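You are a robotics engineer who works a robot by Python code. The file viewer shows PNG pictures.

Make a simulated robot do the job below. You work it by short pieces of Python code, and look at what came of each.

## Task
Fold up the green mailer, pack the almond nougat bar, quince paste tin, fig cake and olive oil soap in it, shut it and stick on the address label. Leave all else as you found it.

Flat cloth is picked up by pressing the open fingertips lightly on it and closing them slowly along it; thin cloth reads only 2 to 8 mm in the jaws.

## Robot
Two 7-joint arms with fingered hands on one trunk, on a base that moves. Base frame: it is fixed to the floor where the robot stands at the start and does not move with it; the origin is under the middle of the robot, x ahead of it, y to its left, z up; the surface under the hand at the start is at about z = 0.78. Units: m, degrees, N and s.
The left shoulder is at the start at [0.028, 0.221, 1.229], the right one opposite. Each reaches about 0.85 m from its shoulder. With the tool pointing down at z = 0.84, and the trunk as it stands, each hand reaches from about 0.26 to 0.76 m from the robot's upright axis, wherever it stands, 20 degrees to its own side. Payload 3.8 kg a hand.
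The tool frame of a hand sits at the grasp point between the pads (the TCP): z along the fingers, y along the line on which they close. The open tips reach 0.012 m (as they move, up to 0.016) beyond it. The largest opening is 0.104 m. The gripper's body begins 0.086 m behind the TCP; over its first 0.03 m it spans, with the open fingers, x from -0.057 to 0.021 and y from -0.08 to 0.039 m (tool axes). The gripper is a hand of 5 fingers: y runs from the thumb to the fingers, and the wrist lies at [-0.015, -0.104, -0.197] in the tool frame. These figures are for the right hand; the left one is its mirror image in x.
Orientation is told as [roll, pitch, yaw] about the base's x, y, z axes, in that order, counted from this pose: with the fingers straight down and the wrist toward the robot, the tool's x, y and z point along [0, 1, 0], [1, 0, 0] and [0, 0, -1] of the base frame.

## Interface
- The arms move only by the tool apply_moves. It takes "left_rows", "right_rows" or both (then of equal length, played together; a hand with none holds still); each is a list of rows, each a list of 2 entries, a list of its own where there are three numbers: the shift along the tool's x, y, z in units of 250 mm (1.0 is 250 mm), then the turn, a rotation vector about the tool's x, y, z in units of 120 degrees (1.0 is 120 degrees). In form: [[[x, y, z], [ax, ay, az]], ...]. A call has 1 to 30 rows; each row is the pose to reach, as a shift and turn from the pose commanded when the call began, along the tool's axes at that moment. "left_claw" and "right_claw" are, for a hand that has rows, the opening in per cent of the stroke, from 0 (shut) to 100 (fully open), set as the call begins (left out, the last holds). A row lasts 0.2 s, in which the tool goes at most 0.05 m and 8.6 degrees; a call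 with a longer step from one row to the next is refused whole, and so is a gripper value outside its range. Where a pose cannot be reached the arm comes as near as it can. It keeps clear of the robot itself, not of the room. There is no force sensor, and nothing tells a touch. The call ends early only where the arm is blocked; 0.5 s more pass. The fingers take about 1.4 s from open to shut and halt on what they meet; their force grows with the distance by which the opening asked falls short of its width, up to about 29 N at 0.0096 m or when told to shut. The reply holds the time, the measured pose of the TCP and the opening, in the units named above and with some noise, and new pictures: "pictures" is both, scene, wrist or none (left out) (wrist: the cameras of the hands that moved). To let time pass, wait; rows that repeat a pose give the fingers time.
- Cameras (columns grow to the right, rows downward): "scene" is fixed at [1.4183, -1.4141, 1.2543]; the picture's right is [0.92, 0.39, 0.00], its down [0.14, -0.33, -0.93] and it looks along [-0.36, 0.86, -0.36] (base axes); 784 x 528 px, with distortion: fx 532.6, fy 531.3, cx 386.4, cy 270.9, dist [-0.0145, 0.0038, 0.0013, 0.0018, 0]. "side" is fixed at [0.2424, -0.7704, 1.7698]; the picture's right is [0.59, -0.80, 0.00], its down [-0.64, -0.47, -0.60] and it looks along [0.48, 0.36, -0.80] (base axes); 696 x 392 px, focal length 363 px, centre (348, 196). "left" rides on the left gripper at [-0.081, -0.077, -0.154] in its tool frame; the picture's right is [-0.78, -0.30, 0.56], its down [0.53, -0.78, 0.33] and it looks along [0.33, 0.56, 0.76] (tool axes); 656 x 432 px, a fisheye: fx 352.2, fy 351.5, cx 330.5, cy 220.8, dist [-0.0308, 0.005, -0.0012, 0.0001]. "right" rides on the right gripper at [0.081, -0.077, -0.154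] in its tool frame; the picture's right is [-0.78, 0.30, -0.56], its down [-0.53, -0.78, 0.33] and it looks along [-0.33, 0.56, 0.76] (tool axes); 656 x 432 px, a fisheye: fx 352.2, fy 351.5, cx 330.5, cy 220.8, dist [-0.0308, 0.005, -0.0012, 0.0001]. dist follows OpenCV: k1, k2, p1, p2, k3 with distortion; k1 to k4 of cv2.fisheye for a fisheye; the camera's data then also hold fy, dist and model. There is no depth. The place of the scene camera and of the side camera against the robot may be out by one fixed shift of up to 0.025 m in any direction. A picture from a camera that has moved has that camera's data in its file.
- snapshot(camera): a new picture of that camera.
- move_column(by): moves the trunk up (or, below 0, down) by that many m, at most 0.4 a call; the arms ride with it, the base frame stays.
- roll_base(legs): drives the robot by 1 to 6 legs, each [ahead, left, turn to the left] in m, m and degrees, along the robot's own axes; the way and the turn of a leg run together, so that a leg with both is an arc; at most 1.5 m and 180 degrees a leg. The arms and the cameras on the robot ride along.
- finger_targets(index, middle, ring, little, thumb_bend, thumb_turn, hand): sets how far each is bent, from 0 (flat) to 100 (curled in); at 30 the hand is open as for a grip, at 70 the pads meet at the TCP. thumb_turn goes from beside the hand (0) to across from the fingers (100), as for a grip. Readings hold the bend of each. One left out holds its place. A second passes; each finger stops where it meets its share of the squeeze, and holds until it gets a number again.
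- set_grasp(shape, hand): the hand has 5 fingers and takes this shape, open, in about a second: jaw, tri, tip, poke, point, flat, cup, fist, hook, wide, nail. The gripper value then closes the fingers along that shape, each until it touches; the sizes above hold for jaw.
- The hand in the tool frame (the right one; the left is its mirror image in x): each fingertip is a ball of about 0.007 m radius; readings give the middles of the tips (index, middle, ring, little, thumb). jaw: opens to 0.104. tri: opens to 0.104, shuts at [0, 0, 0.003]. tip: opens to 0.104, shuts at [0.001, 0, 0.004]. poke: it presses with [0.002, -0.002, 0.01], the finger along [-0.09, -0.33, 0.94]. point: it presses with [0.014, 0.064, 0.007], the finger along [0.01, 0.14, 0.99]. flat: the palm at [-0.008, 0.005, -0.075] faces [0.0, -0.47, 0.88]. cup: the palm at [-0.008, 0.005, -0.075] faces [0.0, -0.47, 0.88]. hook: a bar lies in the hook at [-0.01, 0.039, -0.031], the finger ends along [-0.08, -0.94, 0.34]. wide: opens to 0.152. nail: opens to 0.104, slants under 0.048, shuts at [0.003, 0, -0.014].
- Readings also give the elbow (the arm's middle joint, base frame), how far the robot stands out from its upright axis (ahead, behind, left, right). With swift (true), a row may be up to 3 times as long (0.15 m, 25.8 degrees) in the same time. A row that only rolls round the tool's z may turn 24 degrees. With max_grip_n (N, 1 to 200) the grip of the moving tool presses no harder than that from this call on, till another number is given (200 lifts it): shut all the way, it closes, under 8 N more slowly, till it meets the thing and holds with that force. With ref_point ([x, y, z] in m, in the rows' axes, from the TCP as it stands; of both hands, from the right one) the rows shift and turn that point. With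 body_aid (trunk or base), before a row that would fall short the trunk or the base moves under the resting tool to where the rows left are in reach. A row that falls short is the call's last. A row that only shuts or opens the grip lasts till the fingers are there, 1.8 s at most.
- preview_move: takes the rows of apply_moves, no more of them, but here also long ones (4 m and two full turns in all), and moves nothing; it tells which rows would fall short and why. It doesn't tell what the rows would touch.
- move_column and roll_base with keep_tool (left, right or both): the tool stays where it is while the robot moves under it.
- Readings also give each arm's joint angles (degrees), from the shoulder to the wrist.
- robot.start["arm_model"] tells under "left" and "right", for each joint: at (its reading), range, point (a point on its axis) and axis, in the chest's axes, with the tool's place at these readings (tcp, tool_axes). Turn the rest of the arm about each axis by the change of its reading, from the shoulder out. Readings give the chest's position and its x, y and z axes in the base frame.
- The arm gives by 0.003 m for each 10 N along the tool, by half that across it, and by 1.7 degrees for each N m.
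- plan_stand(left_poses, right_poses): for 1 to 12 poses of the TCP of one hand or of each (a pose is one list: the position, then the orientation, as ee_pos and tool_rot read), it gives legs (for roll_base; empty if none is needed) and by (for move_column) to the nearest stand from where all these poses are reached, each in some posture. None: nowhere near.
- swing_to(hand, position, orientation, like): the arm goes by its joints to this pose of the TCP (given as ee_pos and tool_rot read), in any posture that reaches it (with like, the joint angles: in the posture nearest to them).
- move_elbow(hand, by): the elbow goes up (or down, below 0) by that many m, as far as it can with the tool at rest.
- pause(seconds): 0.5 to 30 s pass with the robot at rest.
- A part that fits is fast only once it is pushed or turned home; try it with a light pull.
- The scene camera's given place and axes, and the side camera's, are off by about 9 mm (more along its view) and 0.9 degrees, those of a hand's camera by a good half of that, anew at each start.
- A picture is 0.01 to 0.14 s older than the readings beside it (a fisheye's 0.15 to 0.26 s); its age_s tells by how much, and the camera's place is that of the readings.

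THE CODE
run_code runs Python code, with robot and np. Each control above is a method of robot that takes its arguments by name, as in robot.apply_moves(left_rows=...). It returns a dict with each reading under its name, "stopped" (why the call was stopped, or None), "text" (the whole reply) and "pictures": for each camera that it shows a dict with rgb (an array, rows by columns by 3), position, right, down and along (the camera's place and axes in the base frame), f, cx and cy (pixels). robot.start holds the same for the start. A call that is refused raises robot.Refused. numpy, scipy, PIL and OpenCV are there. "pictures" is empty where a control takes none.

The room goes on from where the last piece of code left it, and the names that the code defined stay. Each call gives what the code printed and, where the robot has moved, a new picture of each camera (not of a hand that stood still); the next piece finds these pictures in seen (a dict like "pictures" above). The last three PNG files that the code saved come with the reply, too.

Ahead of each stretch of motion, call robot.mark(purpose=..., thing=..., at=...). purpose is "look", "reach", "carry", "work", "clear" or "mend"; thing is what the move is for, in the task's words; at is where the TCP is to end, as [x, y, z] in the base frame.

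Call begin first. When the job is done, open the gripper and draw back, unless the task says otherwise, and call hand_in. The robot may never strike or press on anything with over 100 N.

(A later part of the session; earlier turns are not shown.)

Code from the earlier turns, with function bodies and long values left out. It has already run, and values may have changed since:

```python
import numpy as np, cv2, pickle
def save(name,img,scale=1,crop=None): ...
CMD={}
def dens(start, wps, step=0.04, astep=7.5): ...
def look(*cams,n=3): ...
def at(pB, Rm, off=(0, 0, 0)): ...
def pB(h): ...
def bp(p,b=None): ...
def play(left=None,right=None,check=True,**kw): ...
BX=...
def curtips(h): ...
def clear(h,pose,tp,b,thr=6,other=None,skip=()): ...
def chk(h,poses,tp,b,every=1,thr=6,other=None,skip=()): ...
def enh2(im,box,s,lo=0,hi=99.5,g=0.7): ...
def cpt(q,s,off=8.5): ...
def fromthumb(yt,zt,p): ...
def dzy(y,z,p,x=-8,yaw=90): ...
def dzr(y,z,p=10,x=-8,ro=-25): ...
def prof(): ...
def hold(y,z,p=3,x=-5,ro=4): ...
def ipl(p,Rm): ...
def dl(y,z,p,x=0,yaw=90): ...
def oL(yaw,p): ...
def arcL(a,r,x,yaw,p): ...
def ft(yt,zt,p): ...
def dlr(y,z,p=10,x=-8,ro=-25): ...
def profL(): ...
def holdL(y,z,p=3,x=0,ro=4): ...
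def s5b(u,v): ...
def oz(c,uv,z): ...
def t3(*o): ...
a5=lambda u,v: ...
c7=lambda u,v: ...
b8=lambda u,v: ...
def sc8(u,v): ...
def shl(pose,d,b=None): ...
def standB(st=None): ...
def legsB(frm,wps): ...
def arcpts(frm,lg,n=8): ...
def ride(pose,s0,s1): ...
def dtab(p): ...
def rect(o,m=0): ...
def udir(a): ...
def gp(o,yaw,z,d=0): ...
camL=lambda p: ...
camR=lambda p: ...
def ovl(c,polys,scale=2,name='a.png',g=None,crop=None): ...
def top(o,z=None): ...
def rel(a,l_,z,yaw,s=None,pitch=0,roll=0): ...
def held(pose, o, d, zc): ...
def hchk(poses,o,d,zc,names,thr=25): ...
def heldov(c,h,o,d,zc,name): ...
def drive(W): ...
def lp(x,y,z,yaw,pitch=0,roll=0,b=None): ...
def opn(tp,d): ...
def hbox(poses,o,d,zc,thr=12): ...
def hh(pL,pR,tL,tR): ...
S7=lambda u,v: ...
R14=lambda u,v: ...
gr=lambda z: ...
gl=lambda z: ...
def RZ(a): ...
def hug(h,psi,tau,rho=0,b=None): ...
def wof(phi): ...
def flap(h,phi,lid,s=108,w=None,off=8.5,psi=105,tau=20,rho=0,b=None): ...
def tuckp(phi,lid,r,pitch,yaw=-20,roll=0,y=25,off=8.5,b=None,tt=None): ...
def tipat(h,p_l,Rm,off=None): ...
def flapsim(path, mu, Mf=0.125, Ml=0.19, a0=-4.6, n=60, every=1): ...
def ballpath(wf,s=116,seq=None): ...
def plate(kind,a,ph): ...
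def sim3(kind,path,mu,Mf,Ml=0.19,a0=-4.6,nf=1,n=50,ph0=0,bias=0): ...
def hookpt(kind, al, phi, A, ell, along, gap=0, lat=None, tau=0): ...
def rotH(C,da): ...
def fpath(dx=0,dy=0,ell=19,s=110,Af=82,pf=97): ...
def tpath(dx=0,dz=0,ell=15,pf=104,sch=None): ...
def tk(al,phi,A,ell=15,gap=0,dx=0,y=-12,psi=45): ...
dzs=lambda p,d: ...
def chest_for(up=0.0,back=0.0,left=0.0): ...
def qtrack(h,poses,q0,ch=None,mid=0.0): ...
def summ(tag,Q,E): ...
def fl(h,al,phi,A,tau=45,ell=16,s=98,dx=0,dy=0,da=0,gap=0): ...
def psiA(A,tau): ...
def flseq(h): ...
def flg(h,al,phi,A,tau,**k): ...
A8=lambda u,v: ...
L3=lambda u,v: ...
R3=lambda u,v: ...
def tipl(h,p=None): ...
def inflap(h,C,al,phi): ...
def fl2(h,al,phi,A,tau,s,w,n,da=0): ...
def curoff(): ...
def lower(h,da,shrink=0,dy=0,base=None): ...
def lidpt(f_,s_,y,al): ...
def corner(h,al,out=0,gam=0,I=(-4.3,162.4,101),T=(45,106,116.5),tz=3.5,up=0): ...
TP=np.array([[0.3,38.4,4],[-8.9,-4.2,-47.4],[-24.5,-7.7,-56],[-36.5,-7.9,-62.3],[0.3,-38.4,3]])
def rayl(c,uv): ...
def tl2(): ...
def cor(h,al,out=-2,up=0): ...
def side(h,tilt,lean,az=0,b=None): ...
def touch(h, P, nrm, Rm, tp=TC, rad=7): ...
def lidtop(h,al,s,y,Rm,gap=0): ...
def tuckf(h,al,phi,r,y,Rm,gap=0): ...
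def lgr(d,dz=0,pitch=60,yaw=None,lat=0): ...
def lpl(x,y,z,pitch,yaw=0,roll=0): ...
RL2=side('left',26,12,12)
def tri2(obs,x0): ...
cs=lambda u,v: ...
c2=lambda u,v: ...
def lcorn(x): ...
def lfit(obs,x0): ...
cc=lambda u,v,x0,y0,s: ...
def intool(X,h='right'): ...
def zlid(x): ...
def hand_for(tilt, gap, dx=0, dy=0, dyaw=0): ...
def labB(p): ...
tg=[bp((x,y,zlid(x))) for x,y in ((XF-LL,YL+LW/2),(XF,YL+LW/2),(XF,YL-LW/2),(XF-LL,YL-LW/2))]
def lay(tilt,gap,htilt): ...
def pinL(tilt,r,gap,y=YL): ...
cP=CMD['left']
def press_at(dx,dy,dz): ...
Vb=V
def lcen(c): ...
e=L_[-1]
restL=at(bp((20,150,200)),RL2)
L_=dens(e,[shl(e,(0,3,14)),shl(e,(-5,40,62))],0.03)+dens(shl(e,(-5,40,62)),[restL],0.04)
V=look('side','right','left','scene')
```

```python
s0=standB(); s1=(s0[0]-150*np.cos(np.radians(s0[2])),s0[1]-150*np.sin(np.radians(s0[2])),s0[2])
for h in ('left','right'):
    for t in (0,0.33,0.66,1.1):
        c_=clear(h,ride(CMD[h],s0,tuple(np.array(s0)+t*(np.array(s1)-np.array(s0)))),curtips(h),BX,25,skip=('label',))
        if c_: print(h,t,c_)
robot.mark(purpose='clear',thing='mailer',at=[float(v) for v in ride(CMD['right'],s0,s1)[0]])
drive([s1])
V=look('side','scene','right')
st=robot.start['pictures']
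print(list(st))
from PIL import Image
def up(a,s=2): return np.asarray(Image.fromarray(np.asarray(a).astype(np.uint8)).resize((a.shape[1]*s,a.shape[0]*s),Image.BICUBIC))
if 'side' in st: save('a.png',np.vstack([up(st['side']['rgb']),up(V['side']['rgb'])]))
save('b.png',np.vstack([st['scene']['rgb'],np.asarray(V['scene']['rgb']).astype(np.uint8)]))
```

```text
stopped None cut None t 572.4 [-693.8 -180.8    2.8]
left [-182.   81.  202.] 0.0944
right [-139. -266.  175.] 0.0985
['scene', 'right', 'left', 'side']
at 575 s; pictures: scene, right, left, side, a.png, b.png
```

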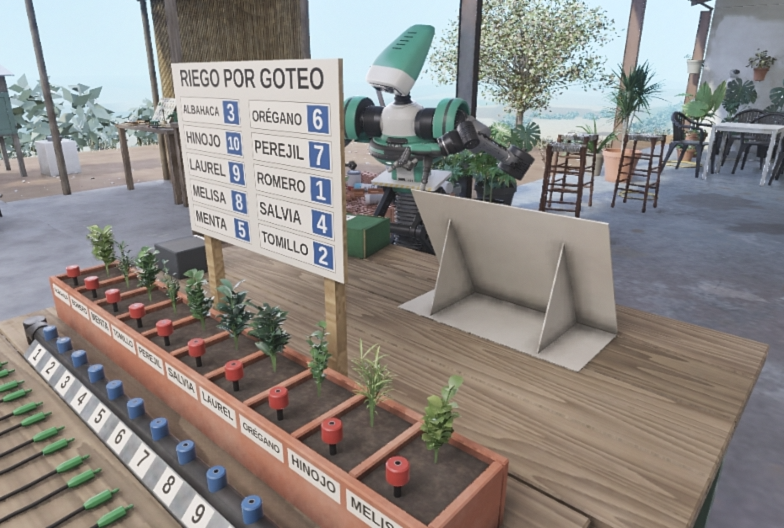

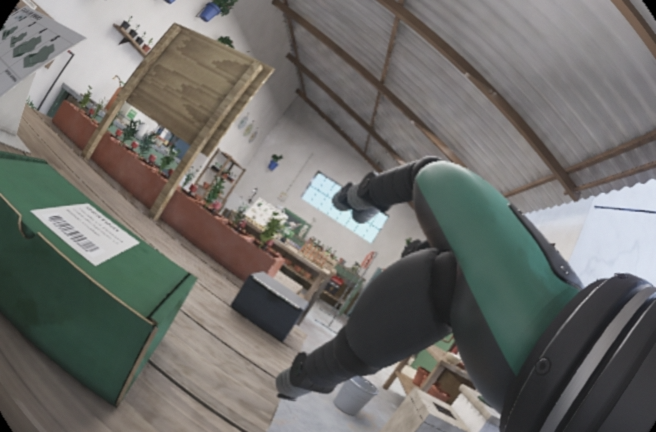

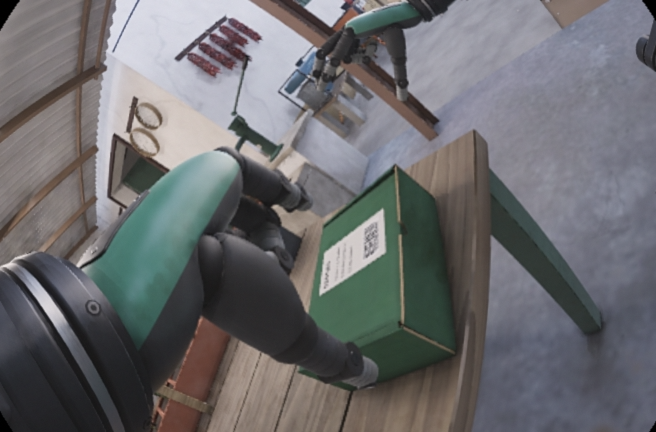

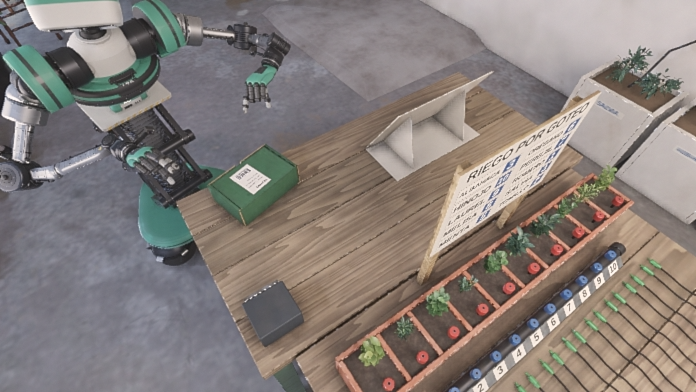

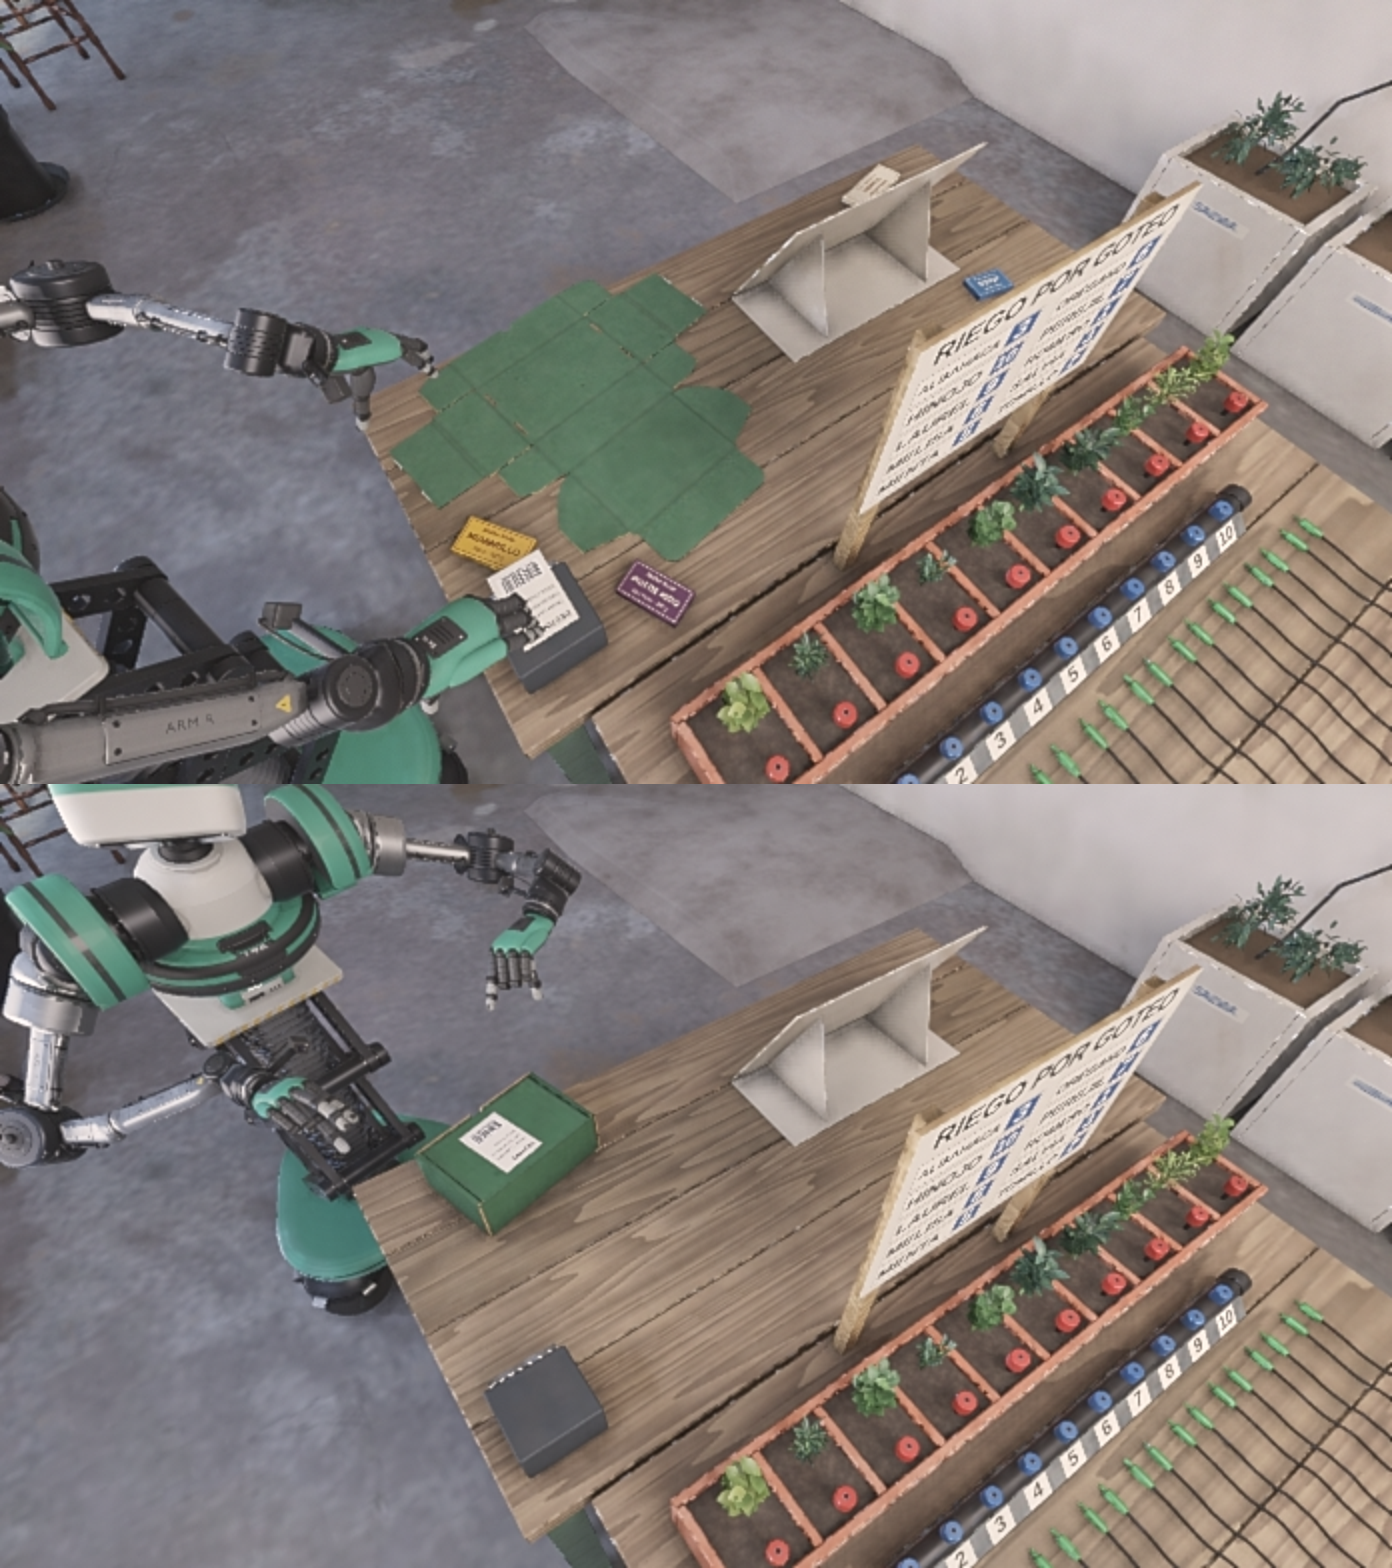

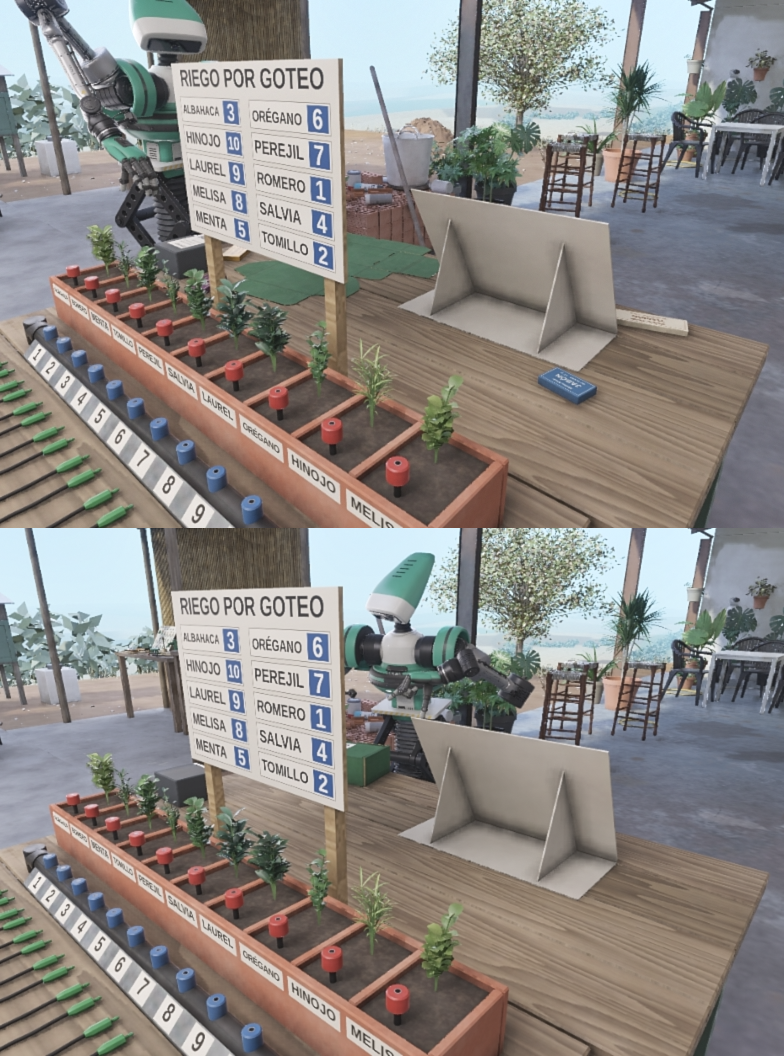

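Request:
hand_in()

```text
Handed in.
```

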